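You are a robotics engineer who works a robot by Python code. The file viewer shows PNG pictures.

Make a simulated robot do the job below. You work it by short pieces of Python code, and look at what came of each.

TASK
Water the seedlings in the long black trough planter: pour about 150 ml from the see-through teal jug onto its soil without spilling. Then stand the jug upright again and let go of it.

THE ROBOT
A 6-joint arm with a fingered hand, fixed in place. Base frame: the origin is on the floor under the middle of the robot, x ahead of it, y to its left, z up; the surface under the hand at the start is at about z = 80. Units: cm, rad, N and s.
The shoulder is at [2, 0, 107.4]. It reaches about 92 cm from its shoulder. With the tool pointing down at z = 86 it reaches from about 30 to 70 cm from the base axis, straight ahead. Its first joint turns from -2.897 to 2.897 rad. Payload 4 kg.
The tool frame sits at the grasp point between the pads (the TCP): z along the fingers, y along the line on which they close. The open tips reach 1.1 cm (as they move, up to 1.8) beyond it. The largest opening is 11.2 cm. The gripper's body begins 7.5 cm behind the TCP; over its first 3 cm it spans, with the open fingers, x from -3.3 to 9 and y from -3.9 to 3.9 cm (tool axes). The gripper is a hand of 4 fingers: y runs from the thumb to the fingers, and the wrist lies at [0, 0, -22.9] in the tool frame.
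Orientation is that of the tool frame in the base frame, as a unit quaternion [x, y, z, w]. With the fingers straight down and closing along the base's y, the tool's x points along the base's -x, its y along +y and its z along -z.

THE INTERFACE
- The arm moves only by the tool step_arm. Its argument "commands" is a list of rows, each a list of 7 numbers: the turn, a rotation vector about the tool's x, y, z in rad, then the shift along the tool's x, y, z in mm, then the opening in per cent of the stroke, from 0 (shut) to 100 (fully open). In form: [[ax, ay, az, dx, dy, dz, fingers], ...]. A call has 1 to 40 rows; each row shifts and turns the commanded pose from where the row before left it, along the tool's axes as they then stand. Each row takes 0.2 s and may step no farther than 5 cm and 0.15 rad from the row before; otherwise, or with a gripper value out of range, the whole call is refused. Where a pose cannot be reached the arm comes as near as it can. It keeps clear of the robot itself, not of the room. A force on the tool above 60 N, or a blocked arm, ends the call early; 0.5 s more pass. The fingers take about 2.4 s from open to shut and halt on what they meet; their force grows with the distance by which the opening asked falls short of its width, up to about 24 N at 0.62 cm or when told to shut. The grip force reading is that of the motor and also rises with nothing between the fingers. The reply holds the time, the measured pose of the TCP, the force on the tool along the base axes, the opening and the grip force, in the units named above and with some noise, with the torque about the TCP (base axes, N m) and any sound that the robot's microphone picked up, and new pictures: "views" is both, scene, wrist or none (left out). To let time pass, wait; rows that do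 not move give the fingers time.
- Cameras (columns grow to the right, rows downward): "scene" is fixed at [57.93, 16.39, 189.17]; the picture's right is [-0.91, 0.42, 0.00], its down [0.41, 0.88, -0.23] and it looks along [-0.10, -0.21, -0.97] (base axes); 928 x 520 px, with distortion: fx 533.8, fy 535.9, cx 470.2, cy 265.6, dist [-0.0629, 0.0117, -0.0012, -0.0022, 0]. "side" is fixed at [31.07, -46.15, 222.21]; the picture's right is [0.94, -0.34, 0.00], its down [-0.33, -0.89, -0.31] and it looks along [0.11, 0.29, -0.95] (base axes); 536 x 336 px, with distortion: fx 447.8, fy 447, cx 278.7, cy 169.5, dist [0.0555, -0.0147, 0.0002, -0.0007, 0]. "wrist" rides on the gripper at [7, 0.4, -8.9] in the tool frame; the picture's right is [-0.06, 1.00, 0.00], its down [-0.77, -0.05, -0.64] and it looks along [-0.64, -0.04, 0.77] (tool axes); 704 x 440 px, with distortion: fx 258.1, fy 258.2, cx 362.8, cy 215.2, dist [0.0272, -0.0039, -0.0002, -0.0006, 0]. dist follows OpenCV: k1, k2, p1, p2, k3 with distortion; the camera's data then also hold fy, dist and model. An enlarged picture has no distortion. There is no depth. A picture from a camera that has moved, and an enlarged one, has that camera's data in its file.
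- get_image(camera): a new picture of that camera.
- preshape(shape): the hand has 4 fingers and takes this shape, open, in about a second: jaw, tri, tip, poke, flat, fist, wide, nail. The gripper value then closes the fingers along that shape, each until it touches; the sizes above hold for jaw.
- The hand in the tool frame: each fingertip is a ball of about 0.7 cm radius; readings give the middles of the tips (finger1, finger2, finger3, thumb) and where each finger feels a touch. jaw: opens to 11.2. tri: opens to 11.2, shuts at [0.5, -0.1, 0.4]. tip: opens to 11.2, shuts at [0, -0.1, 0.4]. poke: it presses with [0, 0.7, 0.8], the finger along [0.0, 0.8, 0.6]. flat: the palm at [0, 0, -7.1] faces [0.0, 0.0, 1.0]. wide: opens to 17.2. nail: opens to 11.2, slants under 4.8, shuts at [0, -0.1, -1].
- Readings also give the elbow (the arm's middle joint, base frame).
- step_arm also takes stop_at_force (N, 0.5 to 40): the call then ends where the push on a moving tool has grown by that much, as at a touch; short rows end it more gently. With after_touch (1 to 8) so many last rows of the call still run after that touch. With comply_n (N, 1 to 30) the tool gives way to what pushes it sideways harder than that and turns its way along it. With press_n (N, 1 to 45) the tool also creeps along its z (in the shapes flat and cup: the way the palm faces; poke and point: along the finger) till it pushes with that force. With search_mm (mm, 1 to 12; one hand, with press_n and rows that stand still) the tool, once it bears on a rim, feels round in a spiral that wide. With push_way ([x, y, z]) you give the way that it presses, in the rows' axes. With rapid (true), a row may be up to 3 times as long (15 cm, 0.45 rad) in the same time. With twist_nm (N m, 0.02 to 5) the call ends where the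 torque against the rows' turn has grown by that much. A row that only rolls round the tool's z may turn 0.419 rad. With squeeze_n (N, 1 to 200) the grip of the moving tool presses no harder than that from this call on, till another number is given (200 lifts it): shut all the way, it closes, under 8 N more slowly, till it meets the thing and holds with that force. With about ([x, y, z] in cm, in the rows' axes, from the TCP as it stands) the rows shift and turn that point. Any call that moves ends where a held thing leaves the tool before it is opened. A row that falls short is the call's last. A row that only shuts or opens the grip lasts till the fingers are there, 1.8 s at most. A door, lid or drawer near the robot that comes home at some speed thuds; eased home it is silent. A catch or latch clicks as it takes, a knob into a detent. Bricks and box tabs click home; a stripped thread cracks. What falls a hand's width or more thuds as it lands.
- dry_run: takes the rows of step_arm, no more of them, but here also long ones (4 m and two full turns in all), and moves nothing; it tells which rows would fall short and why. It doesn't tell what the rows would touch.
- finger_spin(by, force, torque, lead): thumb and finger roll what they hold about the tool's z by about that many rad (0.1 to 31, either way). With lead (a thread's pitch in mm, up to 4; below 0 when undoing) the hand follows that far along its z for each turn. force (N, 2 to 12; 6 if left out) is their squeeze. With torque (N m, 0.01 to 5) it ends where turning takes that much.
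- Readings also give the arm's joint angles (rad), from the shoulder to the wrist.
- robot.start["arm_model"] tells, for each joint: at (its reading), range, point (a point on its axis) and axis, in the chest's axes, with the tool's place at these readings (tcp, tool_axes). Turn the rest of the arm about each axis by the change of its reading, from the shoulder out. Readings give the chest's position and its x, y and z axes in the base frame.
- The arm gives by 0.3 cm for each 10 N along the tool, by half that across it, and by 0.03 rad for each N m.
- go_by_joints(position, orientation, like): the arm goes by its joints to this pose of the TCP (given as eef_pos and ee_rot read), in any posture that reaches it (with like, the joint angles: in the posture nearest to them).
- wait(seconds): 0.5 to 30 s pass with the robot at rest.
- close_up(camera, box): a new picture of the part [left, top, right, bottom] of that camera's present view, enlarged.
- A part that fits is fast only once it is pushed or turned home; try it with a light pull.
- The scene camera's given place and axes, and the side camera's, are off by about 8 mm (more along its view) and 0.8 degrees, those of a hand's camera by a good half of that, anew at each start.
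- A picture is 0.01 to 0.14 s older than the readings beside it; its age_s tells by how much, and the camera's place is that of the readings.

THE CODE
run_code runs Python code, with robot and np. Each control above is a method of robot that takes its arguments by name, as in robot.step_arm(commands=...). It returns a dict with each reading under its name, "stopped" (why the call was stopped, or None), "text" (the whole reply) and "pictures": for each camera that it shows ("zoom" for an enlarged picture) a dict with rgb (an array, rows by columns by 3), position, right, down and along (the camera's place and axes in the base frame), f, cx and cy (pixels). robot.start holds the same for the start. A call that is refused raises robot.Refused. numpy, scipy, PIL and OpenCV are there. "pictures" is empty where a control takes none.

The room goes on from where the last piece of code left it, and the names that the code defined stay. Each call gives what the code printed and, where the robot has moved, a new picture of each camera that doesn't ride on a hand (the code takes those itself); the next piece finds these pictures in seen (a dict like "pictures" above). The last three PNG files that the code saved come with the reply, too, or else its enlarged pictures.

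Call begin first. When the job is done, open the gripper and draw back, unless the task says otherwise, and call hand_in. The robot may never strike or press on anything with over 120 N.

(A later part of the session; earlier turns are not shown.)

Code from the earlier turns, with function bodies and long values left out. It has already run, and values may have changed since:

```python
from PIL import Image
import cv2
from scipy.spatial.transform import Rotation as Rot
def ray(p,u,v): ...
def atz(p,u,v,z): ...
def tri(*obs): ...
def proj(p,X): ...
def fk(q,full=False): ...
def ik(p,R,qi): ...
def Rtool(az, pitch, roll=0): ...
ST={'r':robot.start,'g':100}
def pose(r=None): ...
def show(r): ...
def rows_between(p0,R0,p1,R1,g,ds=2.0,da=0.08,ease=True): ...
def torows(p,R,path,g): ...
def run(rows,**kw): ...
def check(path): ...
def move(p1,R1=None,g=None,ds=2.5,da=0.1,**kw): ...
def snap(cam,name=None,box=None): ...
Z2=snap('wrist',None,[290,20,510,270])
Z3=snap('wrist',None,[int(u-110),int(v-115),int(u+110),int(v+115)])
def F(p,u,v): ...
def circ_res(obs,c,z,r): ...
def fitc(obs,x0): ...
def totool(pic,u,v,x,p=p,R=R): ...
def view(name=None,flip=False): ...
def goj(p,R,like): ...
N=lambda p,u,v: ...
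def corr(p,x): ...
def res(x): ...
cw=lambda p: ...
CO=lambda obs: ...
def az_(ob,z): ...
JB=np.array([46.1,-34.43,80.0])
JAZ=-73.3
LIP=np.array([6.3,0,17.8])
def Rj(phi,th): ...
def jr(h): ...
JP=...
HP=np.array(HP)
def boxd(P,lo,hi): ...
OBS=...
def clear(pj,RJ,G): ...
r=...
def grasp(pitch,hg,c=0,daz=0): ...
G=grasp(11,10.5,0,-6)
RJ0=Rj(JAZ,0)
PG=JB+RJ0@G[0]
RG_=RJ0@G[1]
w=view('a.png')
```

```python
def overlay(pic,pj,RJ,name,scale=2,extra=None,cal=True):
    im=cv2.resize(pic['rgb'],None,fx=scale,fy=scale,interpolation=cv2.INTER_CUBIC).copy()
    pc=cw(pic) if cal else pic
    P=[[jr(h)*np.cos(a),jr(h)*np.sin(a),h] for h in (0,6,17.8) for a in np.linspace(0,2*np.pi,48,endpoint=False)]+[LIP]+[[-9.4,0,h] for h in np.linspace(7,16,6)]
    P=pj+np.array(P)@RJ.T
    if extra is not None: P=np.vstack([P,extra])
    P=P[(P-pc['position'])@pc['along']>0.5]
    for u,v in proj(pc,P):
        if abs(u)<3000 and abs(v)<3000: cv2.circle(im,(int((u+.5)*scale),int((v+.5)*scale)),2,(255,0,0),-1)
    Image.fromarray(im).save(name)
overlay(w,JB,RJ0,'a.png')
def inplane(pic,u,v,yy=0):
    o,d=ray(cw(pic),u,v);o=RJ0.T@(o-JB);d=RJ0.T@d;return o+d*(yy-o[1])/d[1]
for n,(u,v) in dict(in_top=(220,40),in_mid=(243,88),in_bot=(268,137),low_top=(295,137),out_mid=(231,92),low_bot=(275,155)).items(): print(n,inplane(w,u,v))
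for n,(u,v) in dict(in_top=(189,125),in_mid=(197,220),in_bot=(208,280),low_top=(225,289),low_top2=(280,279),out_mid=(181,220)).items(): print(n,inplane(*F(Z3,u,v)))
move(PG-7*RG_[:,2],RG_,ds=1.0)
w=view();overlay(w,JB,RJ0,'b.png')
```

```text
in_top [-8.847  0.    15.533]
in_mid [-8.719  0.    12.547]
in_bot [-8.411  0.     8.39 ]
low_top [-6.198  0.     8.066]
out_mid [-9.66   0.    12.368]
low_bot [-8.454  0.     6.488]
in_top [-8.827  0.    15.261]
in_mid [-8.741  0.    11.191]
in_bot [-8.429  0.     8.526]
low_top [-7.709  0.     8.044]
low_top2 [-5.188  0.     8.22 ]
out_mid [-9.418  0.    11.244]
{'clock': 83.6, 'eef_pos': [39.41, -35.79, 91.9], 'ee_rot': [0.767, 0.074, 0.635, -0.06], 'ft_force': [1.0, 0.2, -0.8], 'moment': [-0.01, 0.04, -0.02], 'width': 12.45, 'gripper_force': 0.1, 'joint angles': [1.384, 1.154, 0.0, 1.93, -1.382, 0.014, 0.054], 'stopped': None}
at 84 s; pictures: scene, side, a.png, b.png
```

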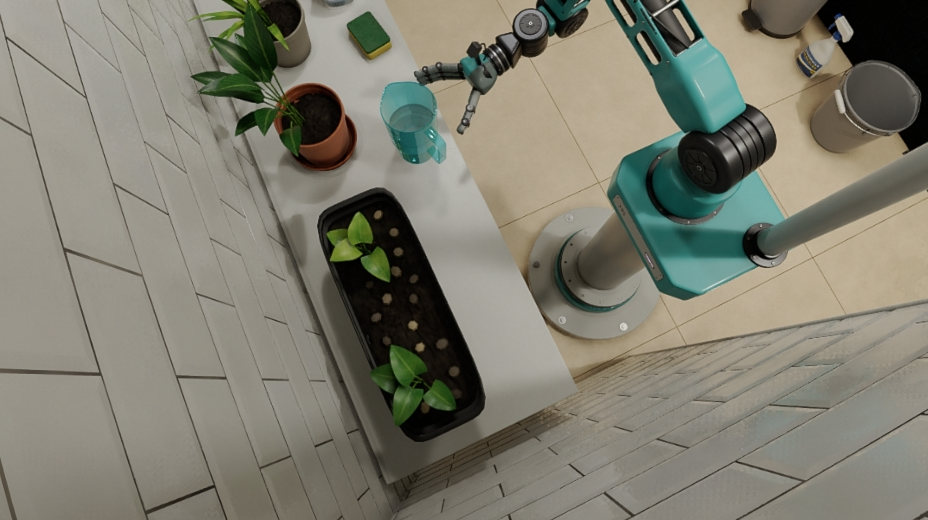

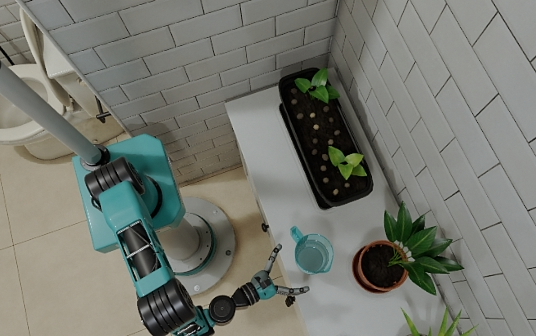

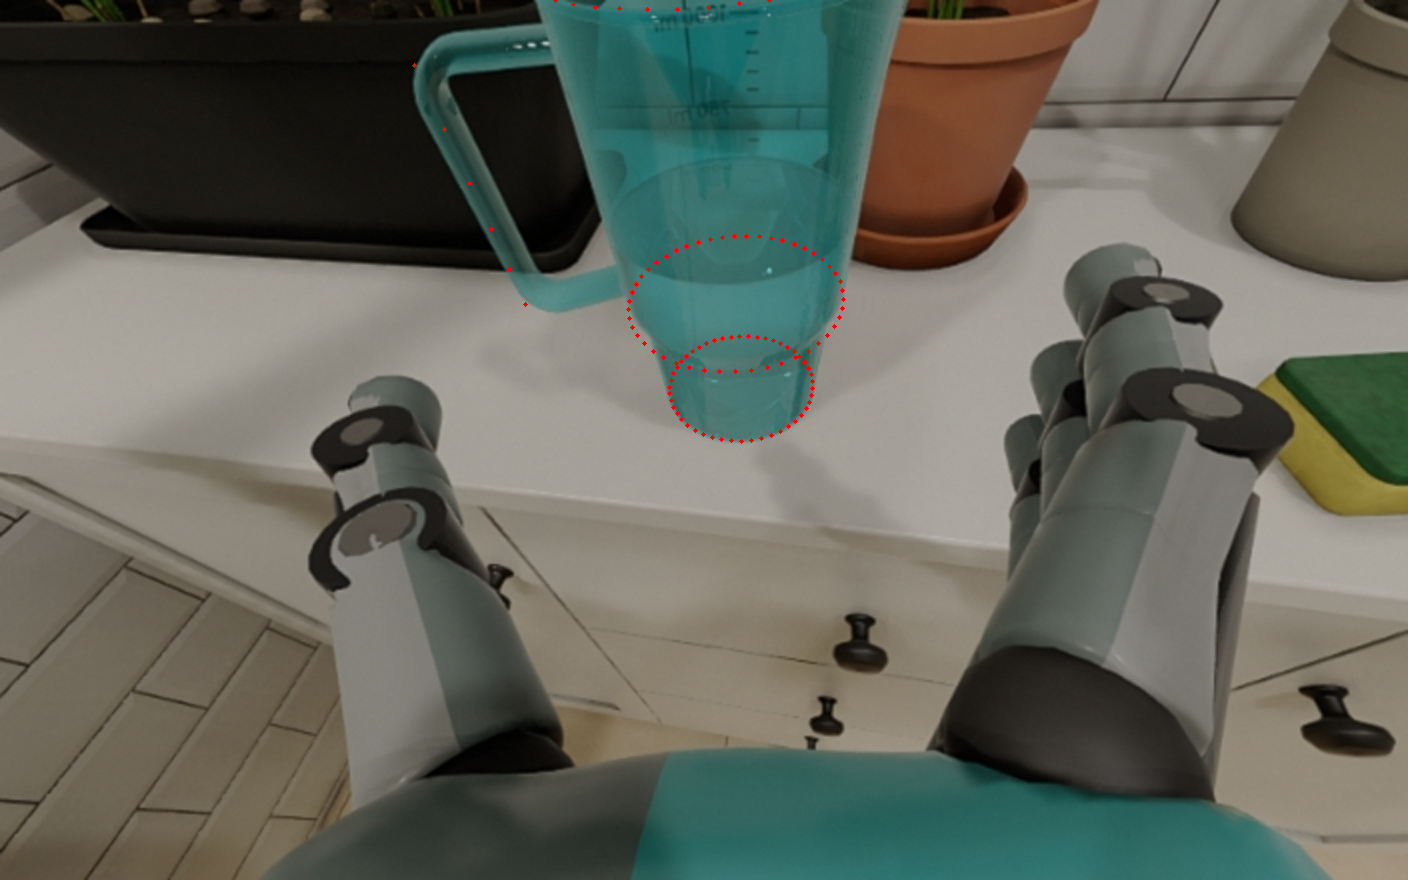

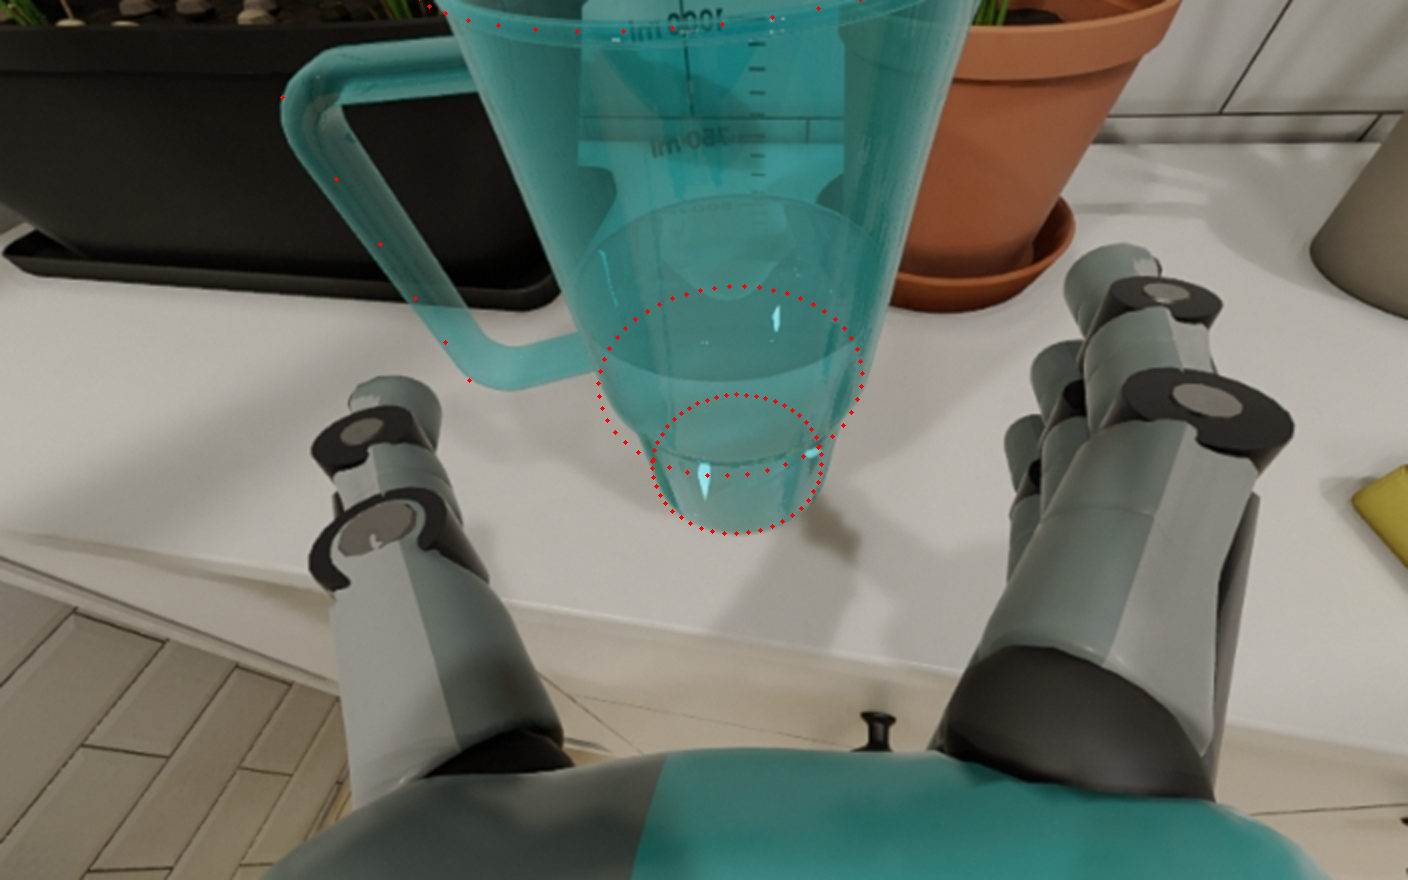

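```python
move(PG-2.5*RG_[:,2],RG_,ds=0.6,stop_at_force=3)
w=view();overlay(w,JB,RJ0,'a.png',scale=1.5)
z=snap('side','b.png',[265,215,355,295])
z=snap('scene','c.png',[365,50,495,180])
print(ST['r']['text'])
```

```text
{'clock': 86.8, 'eef_pos': [43.81, -34.88, 91.0], 'ee_rot': [0.768, 0.073, 0.634, -0.059], 'ft_force': [-0.1, 0.2, -0.6], 'moment': [0.01, -0.03, 0.01], 'width': 12.45, 'gripper_force': 0.0, 'joint angles': [1.281, 1.178, 0.0, 1.876, -1.372, -0.082, 0.103], 'stopped': None}
clock: 87.3
eef_pos: [43.78, -34.9, 91.0]
ee_rot: [0.767, 0.073, 0.635, -0.06]
ft_force: [0.3, -0.4, 0.4]
mean force: [0.18, -0.03, -0.06]
moment: [0.03, 0.0, -0.03]
width: 12.45
gripper_force: 0.1
shape: wide
fingertips: [[1.83, 7.0, -0.03], [0.04, 6.87, -0.09], [-1.89, 6.95, -0.04], [-0.02, -7.1, -0.07]]
joint angles: [1.281, 1.178, 0.0, 1.876, -1.374, -0.082, 0.103]
elbow: [12.63, -35.91, 119.08]
chest position: [-0.0, 0.11, 107.36]
chest axes: [[1.0, 0.0, 0.0], [0.0, 1.0, 0.0], [0.0, 0.0, 1.0]]
at 87 s; pictures: scene, side, a.png, b.png, c.png
```

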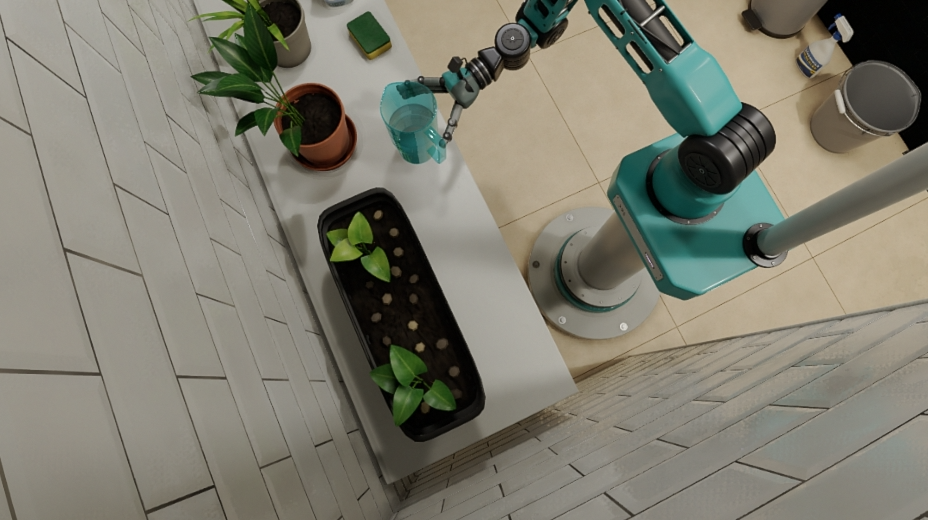

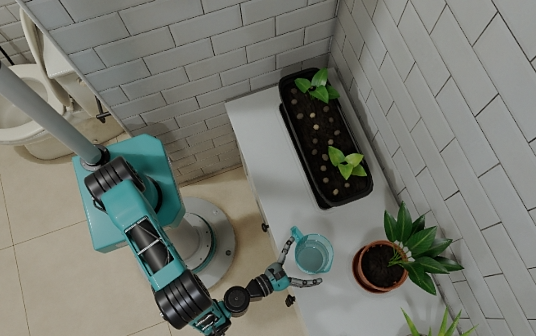

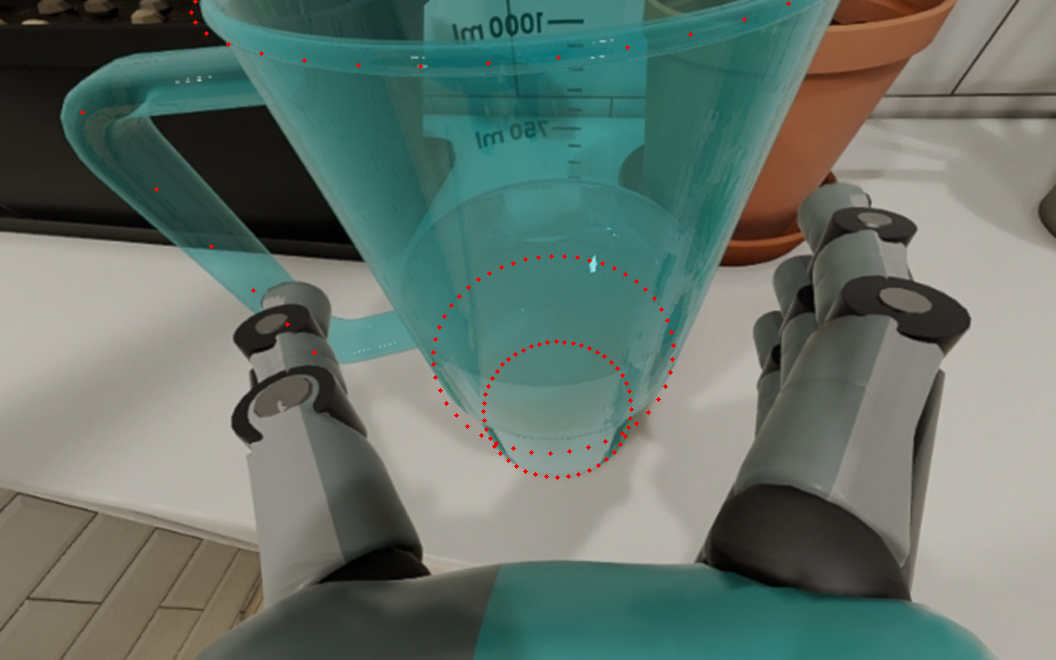

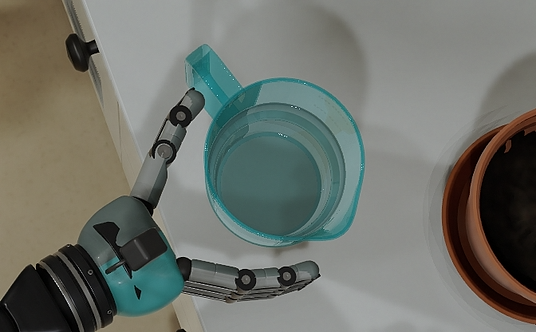

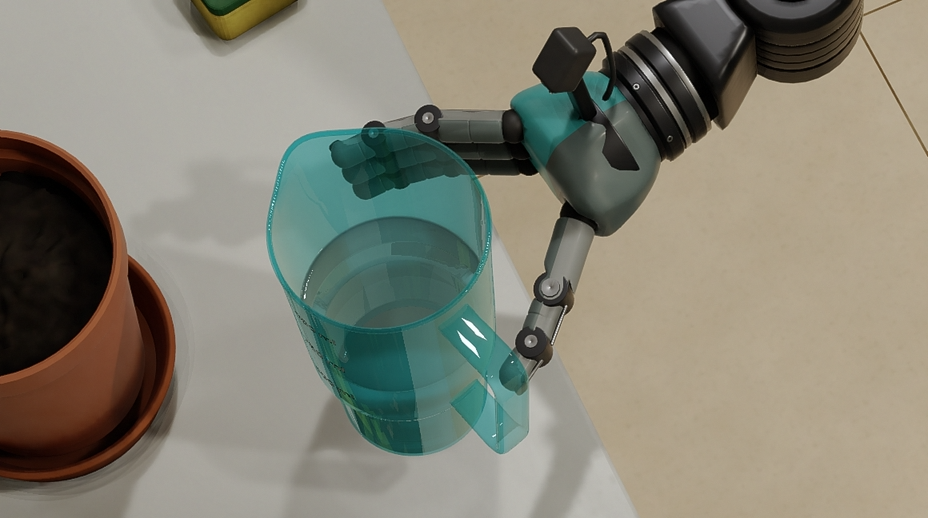

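```python
BEF_side=snap('side',None,[265,215,355,295]);BEF_scene=snap('scene',None,[365,50,495,180])
move(PG,RG_,ds=0.4,stop_at_force=3)
w=view();overlay(w,JB,RJ0,'a.png',scale=1.5);BEF_w=w
z=snap('side','b.png',[275,220,345,290])
z=snap('scene','c.png',[365,60,485,180])
print(ST['r']['text'])
```

```text
{'clock': 89.5, 'eef_pos': [45.97, -34.49, 90.51], 'ee_rot': [0.769, 0.072, 0.632, -0.061], 'ft_force': [0.0, -0.3, 0.4], 'moment': [-0.02, 0.01, -0.01], 'width': 12.45, 'gripper_force': 0.0, 'joint angles': [1.227, 1.19, 0.0, 1.84, -1.358, -0.127, 0.145], 'stopped': None}
clock: 90.0
eef_pos: [45.96, -34.48, 90.51]
ee_rot: [0.769, 0.072, 0.632, -0.061]
ft_force: [0.3, 0.3, -0.8]
mean force: [0.24, -0.12, 0.12]
moment: [0.01, 0.02, 0.02]
width: 12.45
gripper_force: 0.1
shape: wide
fingertips: [[1.83, 7.0, -0.03], [0.04, 6.87, -0.09], [-1.89, 6.95, -0.04], [-0.02, -7.1, -0.07]]
joint angles: [1.227, 1.189, 0.0, 1.84, -1.358, -0.127, 0.143]
elbow: [14.99, -35.19, 118.39]
chest position: [-0.0, 0.11, 107.36]
chest axes: [[1.0, 0.0, 0.0], [0.0, 1.0, 0.0], [0.0, 0.0, 1.0]]
at 90 s; pictures: scene, side, a.png, b.png, c.png
```

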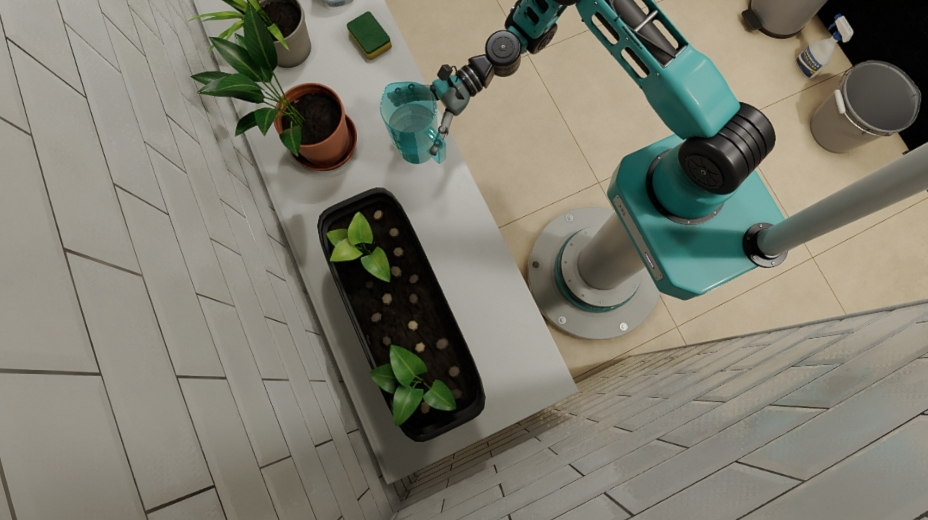

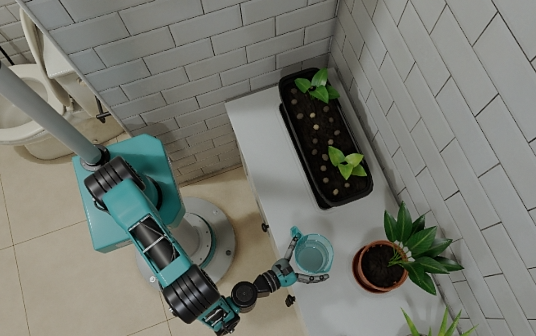

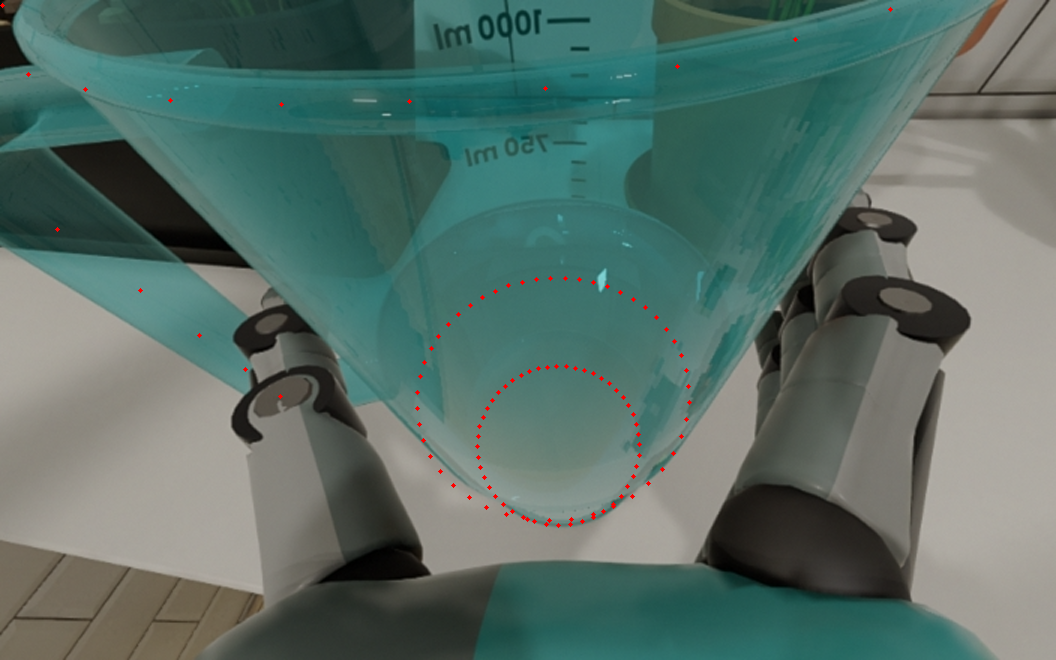

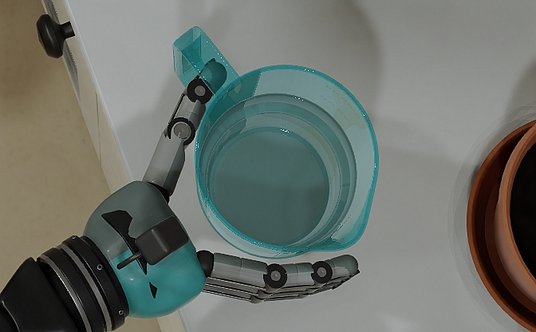

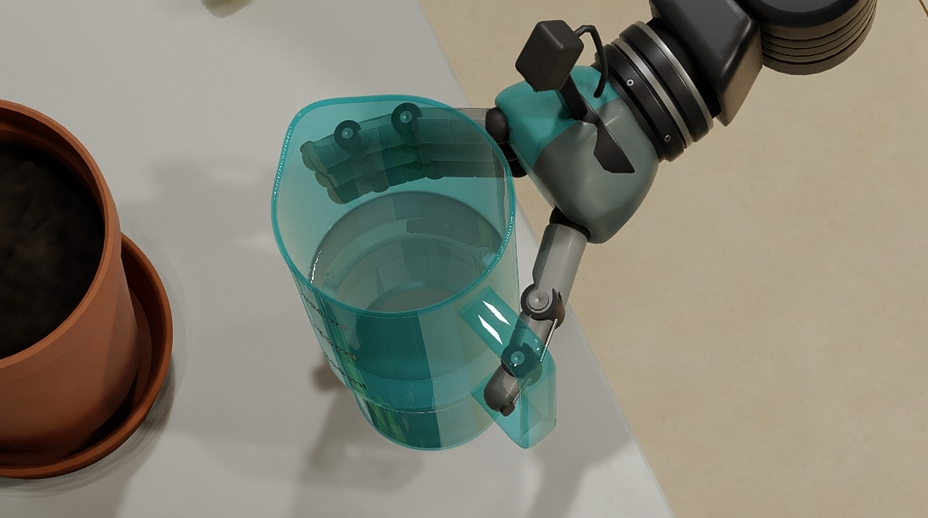

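```python
r=robot.step_arm(commands=[[0,0,0,0,0,2.5,73],[0,0,0,0,0,0,73]])
for g in (68,65,62,59,56):
    r=robot.step_arm(commands=[[0,0,0,0,0,0,g]]*3);ST['r']=r
    print(g,r['width'],r['gripper_force'],r.get('mean force'),r['moment'],r['fingertips'],[l for l in r['text'].split('\n') if 'touch' in l or 'feel' in l])
ST['g']=56
w=view();overlay(w,JB,RJ0,'a.png',scale=1.5)
z=snap('side','b.png',[275,220,345,290])
print(ST['r']['text'])
```

```text
68 11.78 0.0 [-0.01, -0.12, -0.17] [-0.04, 0.0, 0.01] [[1.89, 6.6, 0.37], [0.07, 6.6, 0.37], [-1.93, 6.61, 0.36], [-0.04, -6.71, 0.1]] []
65 11.04 1.3 [-0.28, -0.08, 0.02] [0.01, 0.03, 0.0] [[1.91, 6.08, 0.36], [0.04, 6.03, 0.53], [-1.89, 6.01, 0.54], [0.03, -6.29, 0.42]] ['touch: [[2.04, 5.0, -2.05], -, -, [0.09, -4.39, -2.69]]']
62 10.73 4.1 [-0.51, -0.29, 0.17] [0.0, 0.02, 0.0] [[1.86, 5.79, 0.52], [0.07, 5.68, 0.58], [-1.86, 5.64, 0.63], [-0.04, -5.92, 0.48]] ['touch: [[1.98, 5.01, -1.96], [0.08, 4.98, -1.49], [-1.88, 4.99, 0.64], [0.15, -4.57, -2.01]]']
59 10.25 10.1 [0.16, -0.56, 0.11] [0.0, 0.01, 0.0] [[1.83, 5.61, 0.5], [-0.03, 5.47, 0.53], [-1.92, 5.39, 0.55], [-0.02, -5.7, 0.5]] ['touch: [[1.99, 4.91, -1.85], [0.0, 5.03, 0.55], [-1.93, 4.97, 0.61], [0.12, -4.8, -1.48]]']
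56 9.85 14.9 [0.71, -0.52, -0.04] [-0.09, -0.01, 0.02] [[1.9, 5.37, 0.49], [0.01, 5.47, 0.49], [-1.83, 5.32, 0.57], [-0.01, -5.52, 0.42]] ['touch: [[1.92, 4.99, 0.04], [-0.01, 4.98, 0.51], [-1.92, 4.88, 0.59], [0.09, -5.04, -0.85]]']
clock: 97.2
eef_pos: [46.18, -34.42, 90.52]
ee_rot: [0.769, 0.068, 0.633, -0.058]
ft_force: [0.7, -1.0, -0.6]
mean force: [0.72, -0.27, -0.31]
moment: [-0.07, 0.02, 0.0]
width: 9.81
gripper_force: 9.7
shape: wide
fingertips: [[1.91, 5.53, 0.54], [0.01, 5.47, 0.49], [-1.83, 5.32, 0.57], [-0.03, -5.59, 0.41]]
touch: [[1.84, 5.02, 0.16], [-0.05, 4.89, 0.47], [-1.9, 4.92, 0.56], [-0.01, -5.08, -0.96]]
joint angles: [1.22, 1.19, 0.0, 1.843, -1.356, -0.143, 0.143]
elbow: [14.99, -35.19, 118.57]
chest position: [-0.0, 0.11, 107.36]
chest axes: [[1.0, 0.0, 0.0], [0.0, 1.0, 0.0], [0.0, 0.0, 1.0]]
at 97 s; pictures: scene, side, a.png, b.png
```

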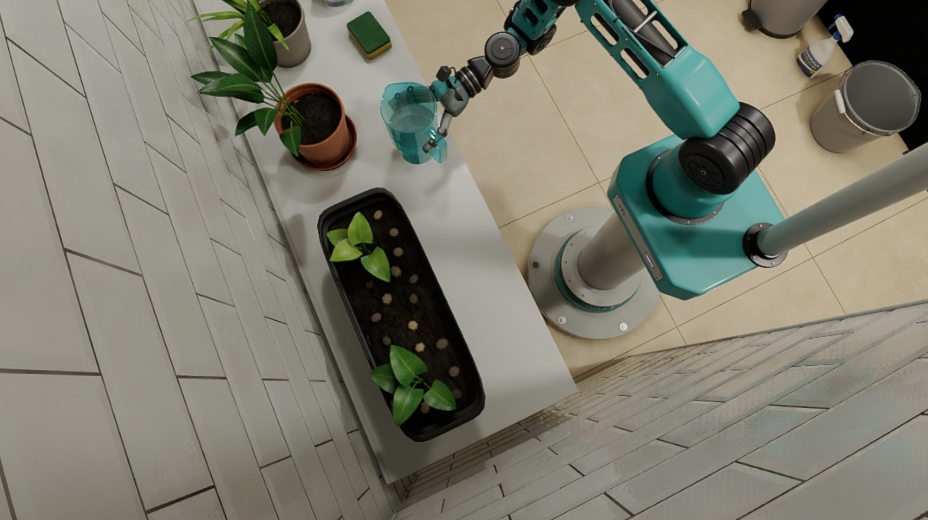

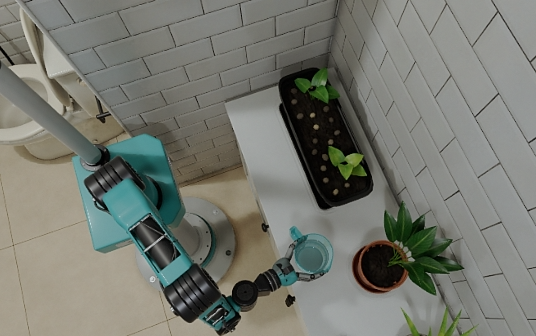

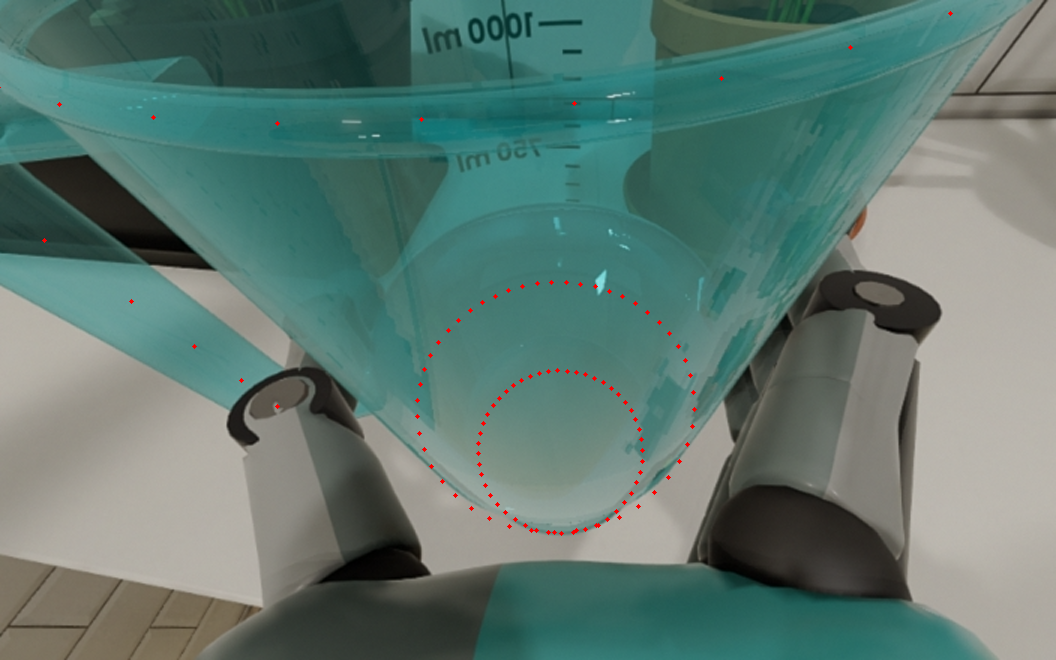

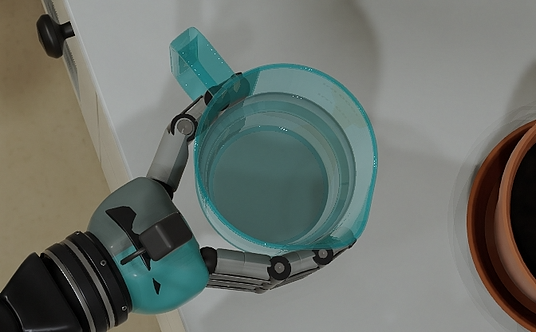

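```python
def brief(r): print(r['clock'],r['eef_pos'],'w',r['width'],'gf',r['gripper_force'],'F',r.get('mean force'),'M',r['moment'],r.get('touch'),r['stopped'],[l for l in r['text'].split('\n') if 'sound' in l or 'hear' in l])
for g in (52,45,0):
    r=robot.step_arm(commands=[[0,0,0,0,0,0,g]]*4);ST['r']=r;brief(r)
ST['g']=0
r=robot.wait(seconds=1.5);ST['r']=r;brief(r)
GR_w=snap('wrist');GR_pose=pose()
p,R=pose();move(p+[0,0,1.5],R,ds=0.25)
for i in range(2):
    r=robot.wait(seconds=2);ST['r']=r;brief(r)
def Gpose():
    p,R=pose();RJ=R@G[1].T;return p-RJ@G[0],RJ
p,R=GR_pose;G=(RJ0.T@(p-JB),RJ0.T@R);print(G)
w=snap('wrist');overlay(w,*Gpose(),'a.png',scale=1.5)
z=snap('side','b.png',[275,220,345,290])
```

```text
98.2 [46.18, -34.41, 90.51] w 9.54 gf 23.7 F [0.79, -0.01, 0.21] M [-0.06, -0.06, -0.03] [[1.89, 4.98, 0.11], [-0.05, 4.86, 0.55], [-1.93, 4.94, 0.49], [-0.05, -5.09, -0.87]] None []
99.2 [46.18, -34.41, 90.51] w 9.55 gf 23.6 F [1.04, 0.18, -0.02] M [-0.09, -0.05, -0.03] [[1.86, 4.98, 0.17], [-0.02, 4.94, 0.5], [-1.87, 4.84, 0.53], [0.05, -5.13, -0.99]] None []
100.2 [46.18, -34.41, 90.51] w 9.55 gf 24.4 F [0.67, 0.28, 0.25] M [-0.08, -0.03, 0.0] [[1.88, 4.98, 0.1], [0.02, 4.89, 0.55], [-1.84, 4.79, 0.52], [0.03, -5.12, -0.88]] None []
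101.7 [46.18, -34.41, 90.51] w 9.55 gf 24.0 F [0.74, 0.3, -0.27] M [-0.06, -0.04, 0.02] [[1.87, 5.02, 0.07], [-0.02, 4.9, 0.57], [-1.85, 4.76, 0.48], [0.02, -5.08, -0.88]] None []
{'clock': 103.8, 'eef_pos': [46.14, -34.48, 91.99], 'ee_rot': [0.77, 0.068, 0.632, -0.058], 'ft_force': [-0.4, 0.1, -6.4], 'moment': [0.03, 0.0, -0.02], 'width': 9.55, 'gripper_force': 24.0, 'joint angles': [1.222, 1.152, 0.0, 1.862, -1.353, -0.138, 0.162], 'stopped': None}
105.8 [46.16, -34.47, 91.99] w 9.55 gf 24.1 F [-0.01, -0.1, -6.83] M [0.0, -0.08, -0.01] [[1.84, 5.0, 0.09], [-0.01, 4.81, 0.5], [-1.89, 4.86, 0.52], [-0.06, -5.1, -0.94]] None []
107.8 [46.16, -34.47, 91.99] w 9.55 gf 24.1 F [0.05, 0.08, -6.7] M [-0.02, -0.02, 0.01] [[1.89, 4.99, 0.17], [-0.07, 4.91, 0.47], [-1.84, 4.84, 0.45], [-0.03, -5.11, -0.92]] None []
(array([ 0.004,  0.082, 10.51 ]), array([[ 0.024,  0.994,  0.111],
       [ 0.193, -0.114,  0.975],
       [ 0.981, -0.002, -0.195]]))
at 108 s; pictures: scene, side, a.png, b.png
```

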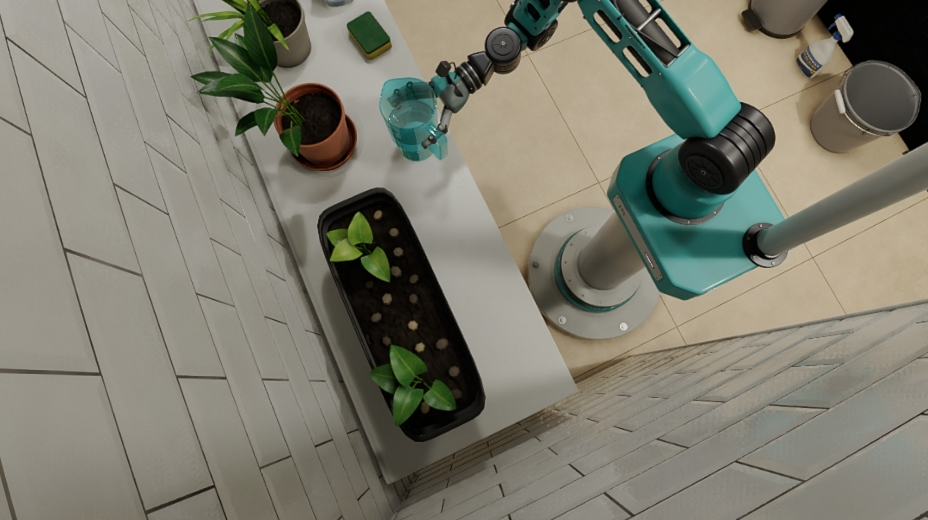

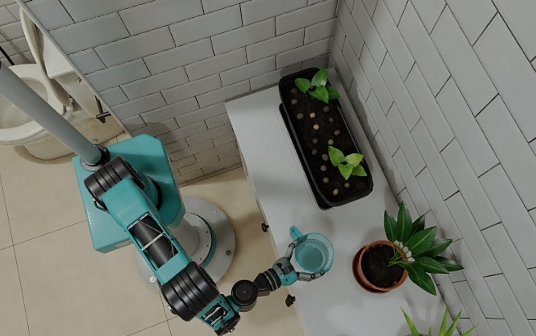

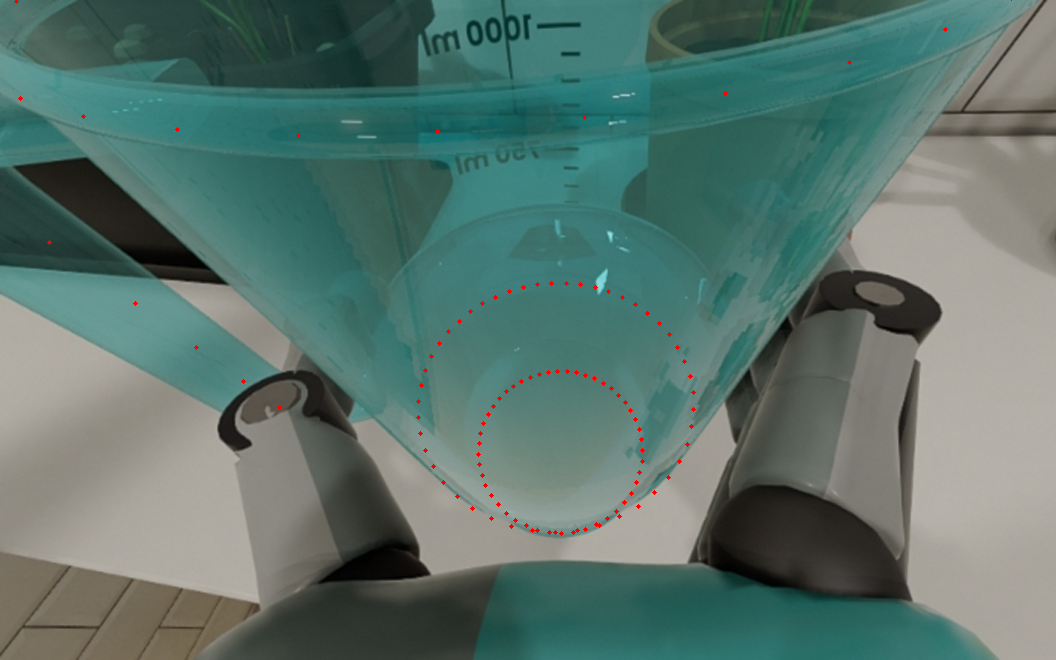

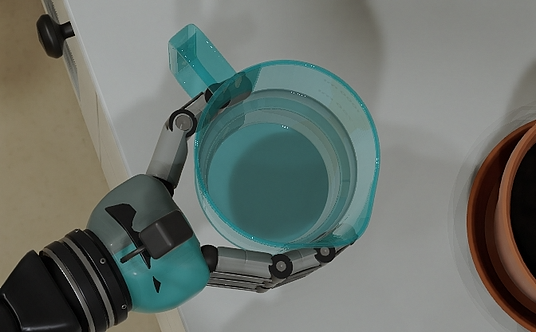

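```python
r=robot.wait(seconds=12);ST['r']=r;brief(r);W0=[r['mean force'][2]]
w2=snap('wrist');print('img diff',np.abs(w2['rgb'].astype(float)-w['rgb']).mean())
print('marks',tri(*CO([F(Z2,407,85),F(Z3,376,123)])),tri(*CO([F(Z2,409,135),F(Z3,379,179)])))
gx=np.arange(-5.5,6.6,0.1);X_,Y_,H_=np.meshgrid(gx,np.arange(-5.5,5.55,0.1),np.arange(0.35,17.8,0.1),indexing='ij')
ang=np.arctan2(Y_,X_);rin=jr(H_)-0.17+1.0*np.clip((H_-14.8)/3,0,1)**2*np.exp(-(ang/0.45)**2)
ins=np.hypot(X_,Y_)<rin;xs,hs=X_[ins],H_[ins]
for h in (10.16,12.2,15.35): print(h,(hs<h).sum()*1e-3)
def Vmax(th):
    t=np.radians(th);return ((hs*np.cos(t)-xs*np.sin(t))<17.8*np.cos(t)-6.15*np.sin(t)).sum()*1e-3
print([(t,round(Vmax(t))) for t in range(44,68,2)])
```

```text
119.8 [46.16, -34.47, 91.99] w 9.42 gf 23.6 F [0.0, -0.08, -6.68] M [0.02, -0.03, -0.01] [[1.9, 4.89, -0.01], [0.0, 4.92, 0.4], [-1.9, 4.92, 0.49], [-0.05, -5.02, -0.89]] None []
img diff 5.164792097107438
marks (array([ 50.85 , -34.998,  95.406]), [0.02, 0.02]) (array([ 50.578, -35.016,  92.267]), [0.02, 0.02])
10.16 627.343
12.2 783.367
15.35 1040.944
[(44, 764), (46, 730), (48, 695), (50, 658), (52, 619), (54, 578), (56, 535), (58, 490), (60, 440), (62, 388), (64, 335), (66, 283)]
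at 120 s; pictures: scene, side
```

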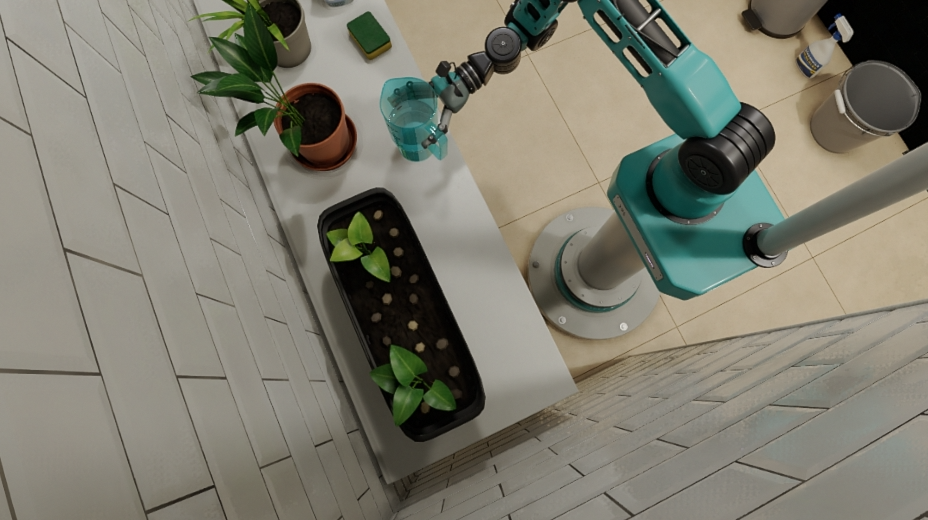

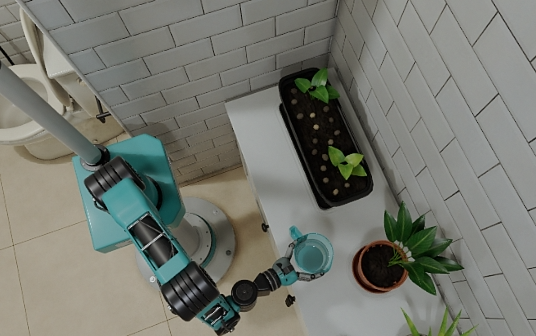

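```python
def slip(wa,wb,box=(275,5,400,45)):
    x0,y0,x1,y1=box
    ga=cv2.cvtColor(wa['rgb'],cv2.COLOR_RGB2GRAY).astype(np.float32);gb=cv2.cvtColor(wb['rgb'],cv2.COLOR_RGB2GRAY).astype(np.float32)
    hp=lambda g:g-cv2.GaussianBlur(g,(0,0),3)
    m=cv2.matchTemplate(hp(gb)[0:y1+40,x0-40:x1+40],hp(ga)[y0:y1,x0:x1],cv2.TM_CCOEFF_NORMED)
    _,s,_,l=cv2.minMaxLoc(m);return l[0]-40,l[1]-y0,round(s,2)
print(slip(w,w2),slip(GR_w,w2));REF=w2
def tool_of(pj,phi,th):
    RJ=Rj(phi,th);return pj+RJ@G[0],RJ@G[1]
def state_path(s0,s1,n):
    # state: TCP-height axis point (x,y,z), phi, th
    k=np.linspace(0,1,n+1)[1:];k=k*k*(3-2*k)
    return [np.array(s0)+(np.array(s1)-np.array(s0))*t for t in k]
MID=np.array([0,0,10.5])
def s2j(s): RJ=Rj(s[3],s[4]);return s[:3]-RJ@MID,RJ
def s2t(s): pj,RJ=s2j(s);return pj+RJ@G[0],RJ@G[1]
def lip2s(l,phi,th): return np.r_[np.array(l)-Rj(phi,th)@(LIP-MID),phi,th]
def now():
    pj,RJ=Gpose();e=Rot.from_matrix(RJ).as_euler('ZYX',degrees=True);return np.r_[pj+RJ@MID,e[0],e[1]],e[2]
def audit(states,q=None):
    q=np.array(ST['r']['joint angles']) if q is None else q;mc={};we=0;qs=[]
    for s in states:
        q,e=ik(*s2t(s),q);we=max(we,e);qs.append(q)
        for k,v in clear(*s2j(s),G).items(): mc[k]=min(mc.get(k,99),v)
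    qs=np.array(qs);print('err',round(we,2),'qmin',qs.min(0),'qmax',qs.max(0),mc);return q
PHI=-42
s0=now()[0];print(now())
WP=[s0,np.array([46,-34.4,100,-73,0]),np.array([46,-15,101,-55,0]),np.array([46.5,5,101,PHI,0]),np.array([48,7,103,PHI,30]),lip2s([60.3,0.3,104.5],PHI,45),lip2s([60.3,0.3,103.2],PHI,51),lip2s([60.3,0.3,102.4],PHI,58),lip2s([60.3,0.3,102.2],PHI,64)]
q=None
for a_,b_ in zip(WP[:-1],WP[1:]):
    print(b_);q=audit(state_path(a_,b_,10),q)
```

```text
(0, -2, 0.92) (1, -1, 0.85)
(array([ 46.08 , -34.49 ,  91.98 , -73.228,   0.087]), np.float64(0.01794208964608739))
[ 46.  -34.4 100.  -73.    0. ]
err 0.0 qmin [ 1.221  0.952  0.     1.868 -1.352 -0.139  0.166] qmax [ 1.222  1.144  0.     1.927 -1.337 -0.106  0.293] {'trough': 7.5, 'leafL': 34.5, 'leafL2': 38.8, 'leafR': 15.1, 'leafR2': 20.5, 'counter': 1.7, 'wall': 51.1, 'pot': 5.7}
[ 46 -15 101 -55   0]
err 0.0 qmin [ 1.028  0.871  0.     1.94  -1.377 -0.103 -0.043] qmax [ 1.219  0.949  0.     2.324 -1.34  -0.053  0.282] {'trough': 3.7, 'leafL': 19.8, 'leafL2': 23.8, 'leafR': 8.9, 'leafR2': 9.3, 'counter': 9.5, 'wall': 32.7, 'pot': 6.0}
[ 46.5   5.  101.  -42.    0. ]
err 0.36 qmin [ 0.603  0.869  0.     2.335 -1.451 -0.283 -0.277] qmax [ 1.02   0.894  0.     2.566 -1.378 -0.059 -0.052] {'trough': 3.4, 'leafL': 9.3, 'leafL2': 8.4, 'leafR': 8.8, 'leafR2': 8.8, 'counter': 10.5, 'wall': 14.0, 'pot': 11.8}
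[ 48   7 103 -42  30]
err 0.29 qmin [ 0.532  0.779  0.     2.444 -1.449 -0.284 -0.255] qmax [ 0.601  0.89   0.     2.566 -1.356 -0.213  0.502] {'trough': 3.4, 'leafL': 7.1, 'leafL2': 7.1, 'leafR': 13.3, 'leafR2': 10.6, 'counter': 10.5, 'wall': 11.4, 'pot': 27.1}
[ 53.153   6.735 103.793 -42.     45.   ]
err 0.0 qmin [ 0.474  0.775  0.     2.178 -1.355 -0.211  0.517] qmax [ 0.53   0.79   0.     2.436 -1.319 -0.153  1.019] {'trough': 2.1, 'leafL': 2.2, 'leafL2': 3.3, 'leafR': 10.7, 'leafR2': 8.4, 'counter': 11.9, 'wall': 10.8, 'pot': 22.5}
[ 53.138   6.749 103.502 -42.     51.   ]
err 0.0 qmin [ 0.474  0.79   0.     2.16  -1.332 -0.152  1.022] qmax [ 0.478  0.808  0.     2.178 -1.319 -0.129  1.119] {'trough': 1.8, 'leafL': 1.6, 'leafL2': 3.4, 'leafR': 10.1, 'leafR2': 8.3, 'counter': 13.5, 'wall': 10.4, 'pot': 21.8}
[ 53.218   6.676 103.874 -42.     58.   ]
err 0.0 qmin [ 0.478  0.808  0.     2.132 -1.347 -0.128  1.123] qmax [ 0.483  0.814  0.     2.159 -1.332 -0.097  1.256] {'trough': 1.8, 'leafL': 1.4, 'leafL2': 3.4, 'leafR': 9.7, 'leafR2': 7.8, 'counter': 13.8, 'wall': 10.1, 'pot': 21.3}
[ 53.372   6.538 104.662 -42.     64.   ]
err 0.0 qmin [ 0.483  0.81   0.     2.104 -1.363 -0.097  1.26 ] qmax [ 0.488  0.814  0.     2.131 -1.348 -0.07   1.387] {'trough': 2.0, 'leafL': 1.4, 'leafL2': 3.7, 'leafR': 9.5, 'leafR2': 7.7, 'counter': 15.0, 'wall': 10.0, 'pot': 20.9}
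at 120 s; pictures: none, as the robot has not moved
```

```python
r=robot.wait(seconds=8);ST['r']=r;brief(r);W0.append(r['mean force'][2]);print(r['fingertips'])
w3=snap('wrist');print(slip(w2,w3),slip(GR_w,w3))
Image.fromarray(np.vstack([np.hstack([GR_w['rgb'],w['rgb']]),np.hstack([w2['rgb'],w3['rgb']])])).save('a.png')
for im in (GR_w,w,w2,w3):
    g=cv2.GaussianBlur(im['rgb'].astype(np.float32).sum(2),(0,0),0.8)
    pr=g[40:125,130:150].mean(1);d=np.abs(np.diff(pr));pr2=g[335:370,360:385].mean(1);d2=np.diff(pr2)
    pr3=g[5:30,365:383].mean(1)
    print('rim edge',40+np.argmax(d),'base edge',335+np.argmax(d2),'mark',5+np.argmin(pr3))
```

```text
127.8 [46.16, -34.47, 91.99] w 9.41 gf 24.4 F [-0.11, -0.01, -6.67] M [-0.02, -0.04, 0.02] [[1.94, 4.96, 0.02], [0.04, 4.83, 0.46], [-1.9, 4.82, 0.63], [0.05, -5.07, -1.0]] None []
[[1.84, 5.4, 0.36], [0.02, 5.32, 0.41], [-1.87, 5.27, 0.45], [0.01, -5.48, 0.36]]
(-1, 0, 0.94) (0, -1, 0.88)
rim edge 57 base edge 357 mark 15
rim edge 56 base edge 357 mark 16
rim edge 76 base edge 355 mark 14
rim edge 77 base edge 355 mark 14
at 128 s; pictures: scene, side, a.png
```

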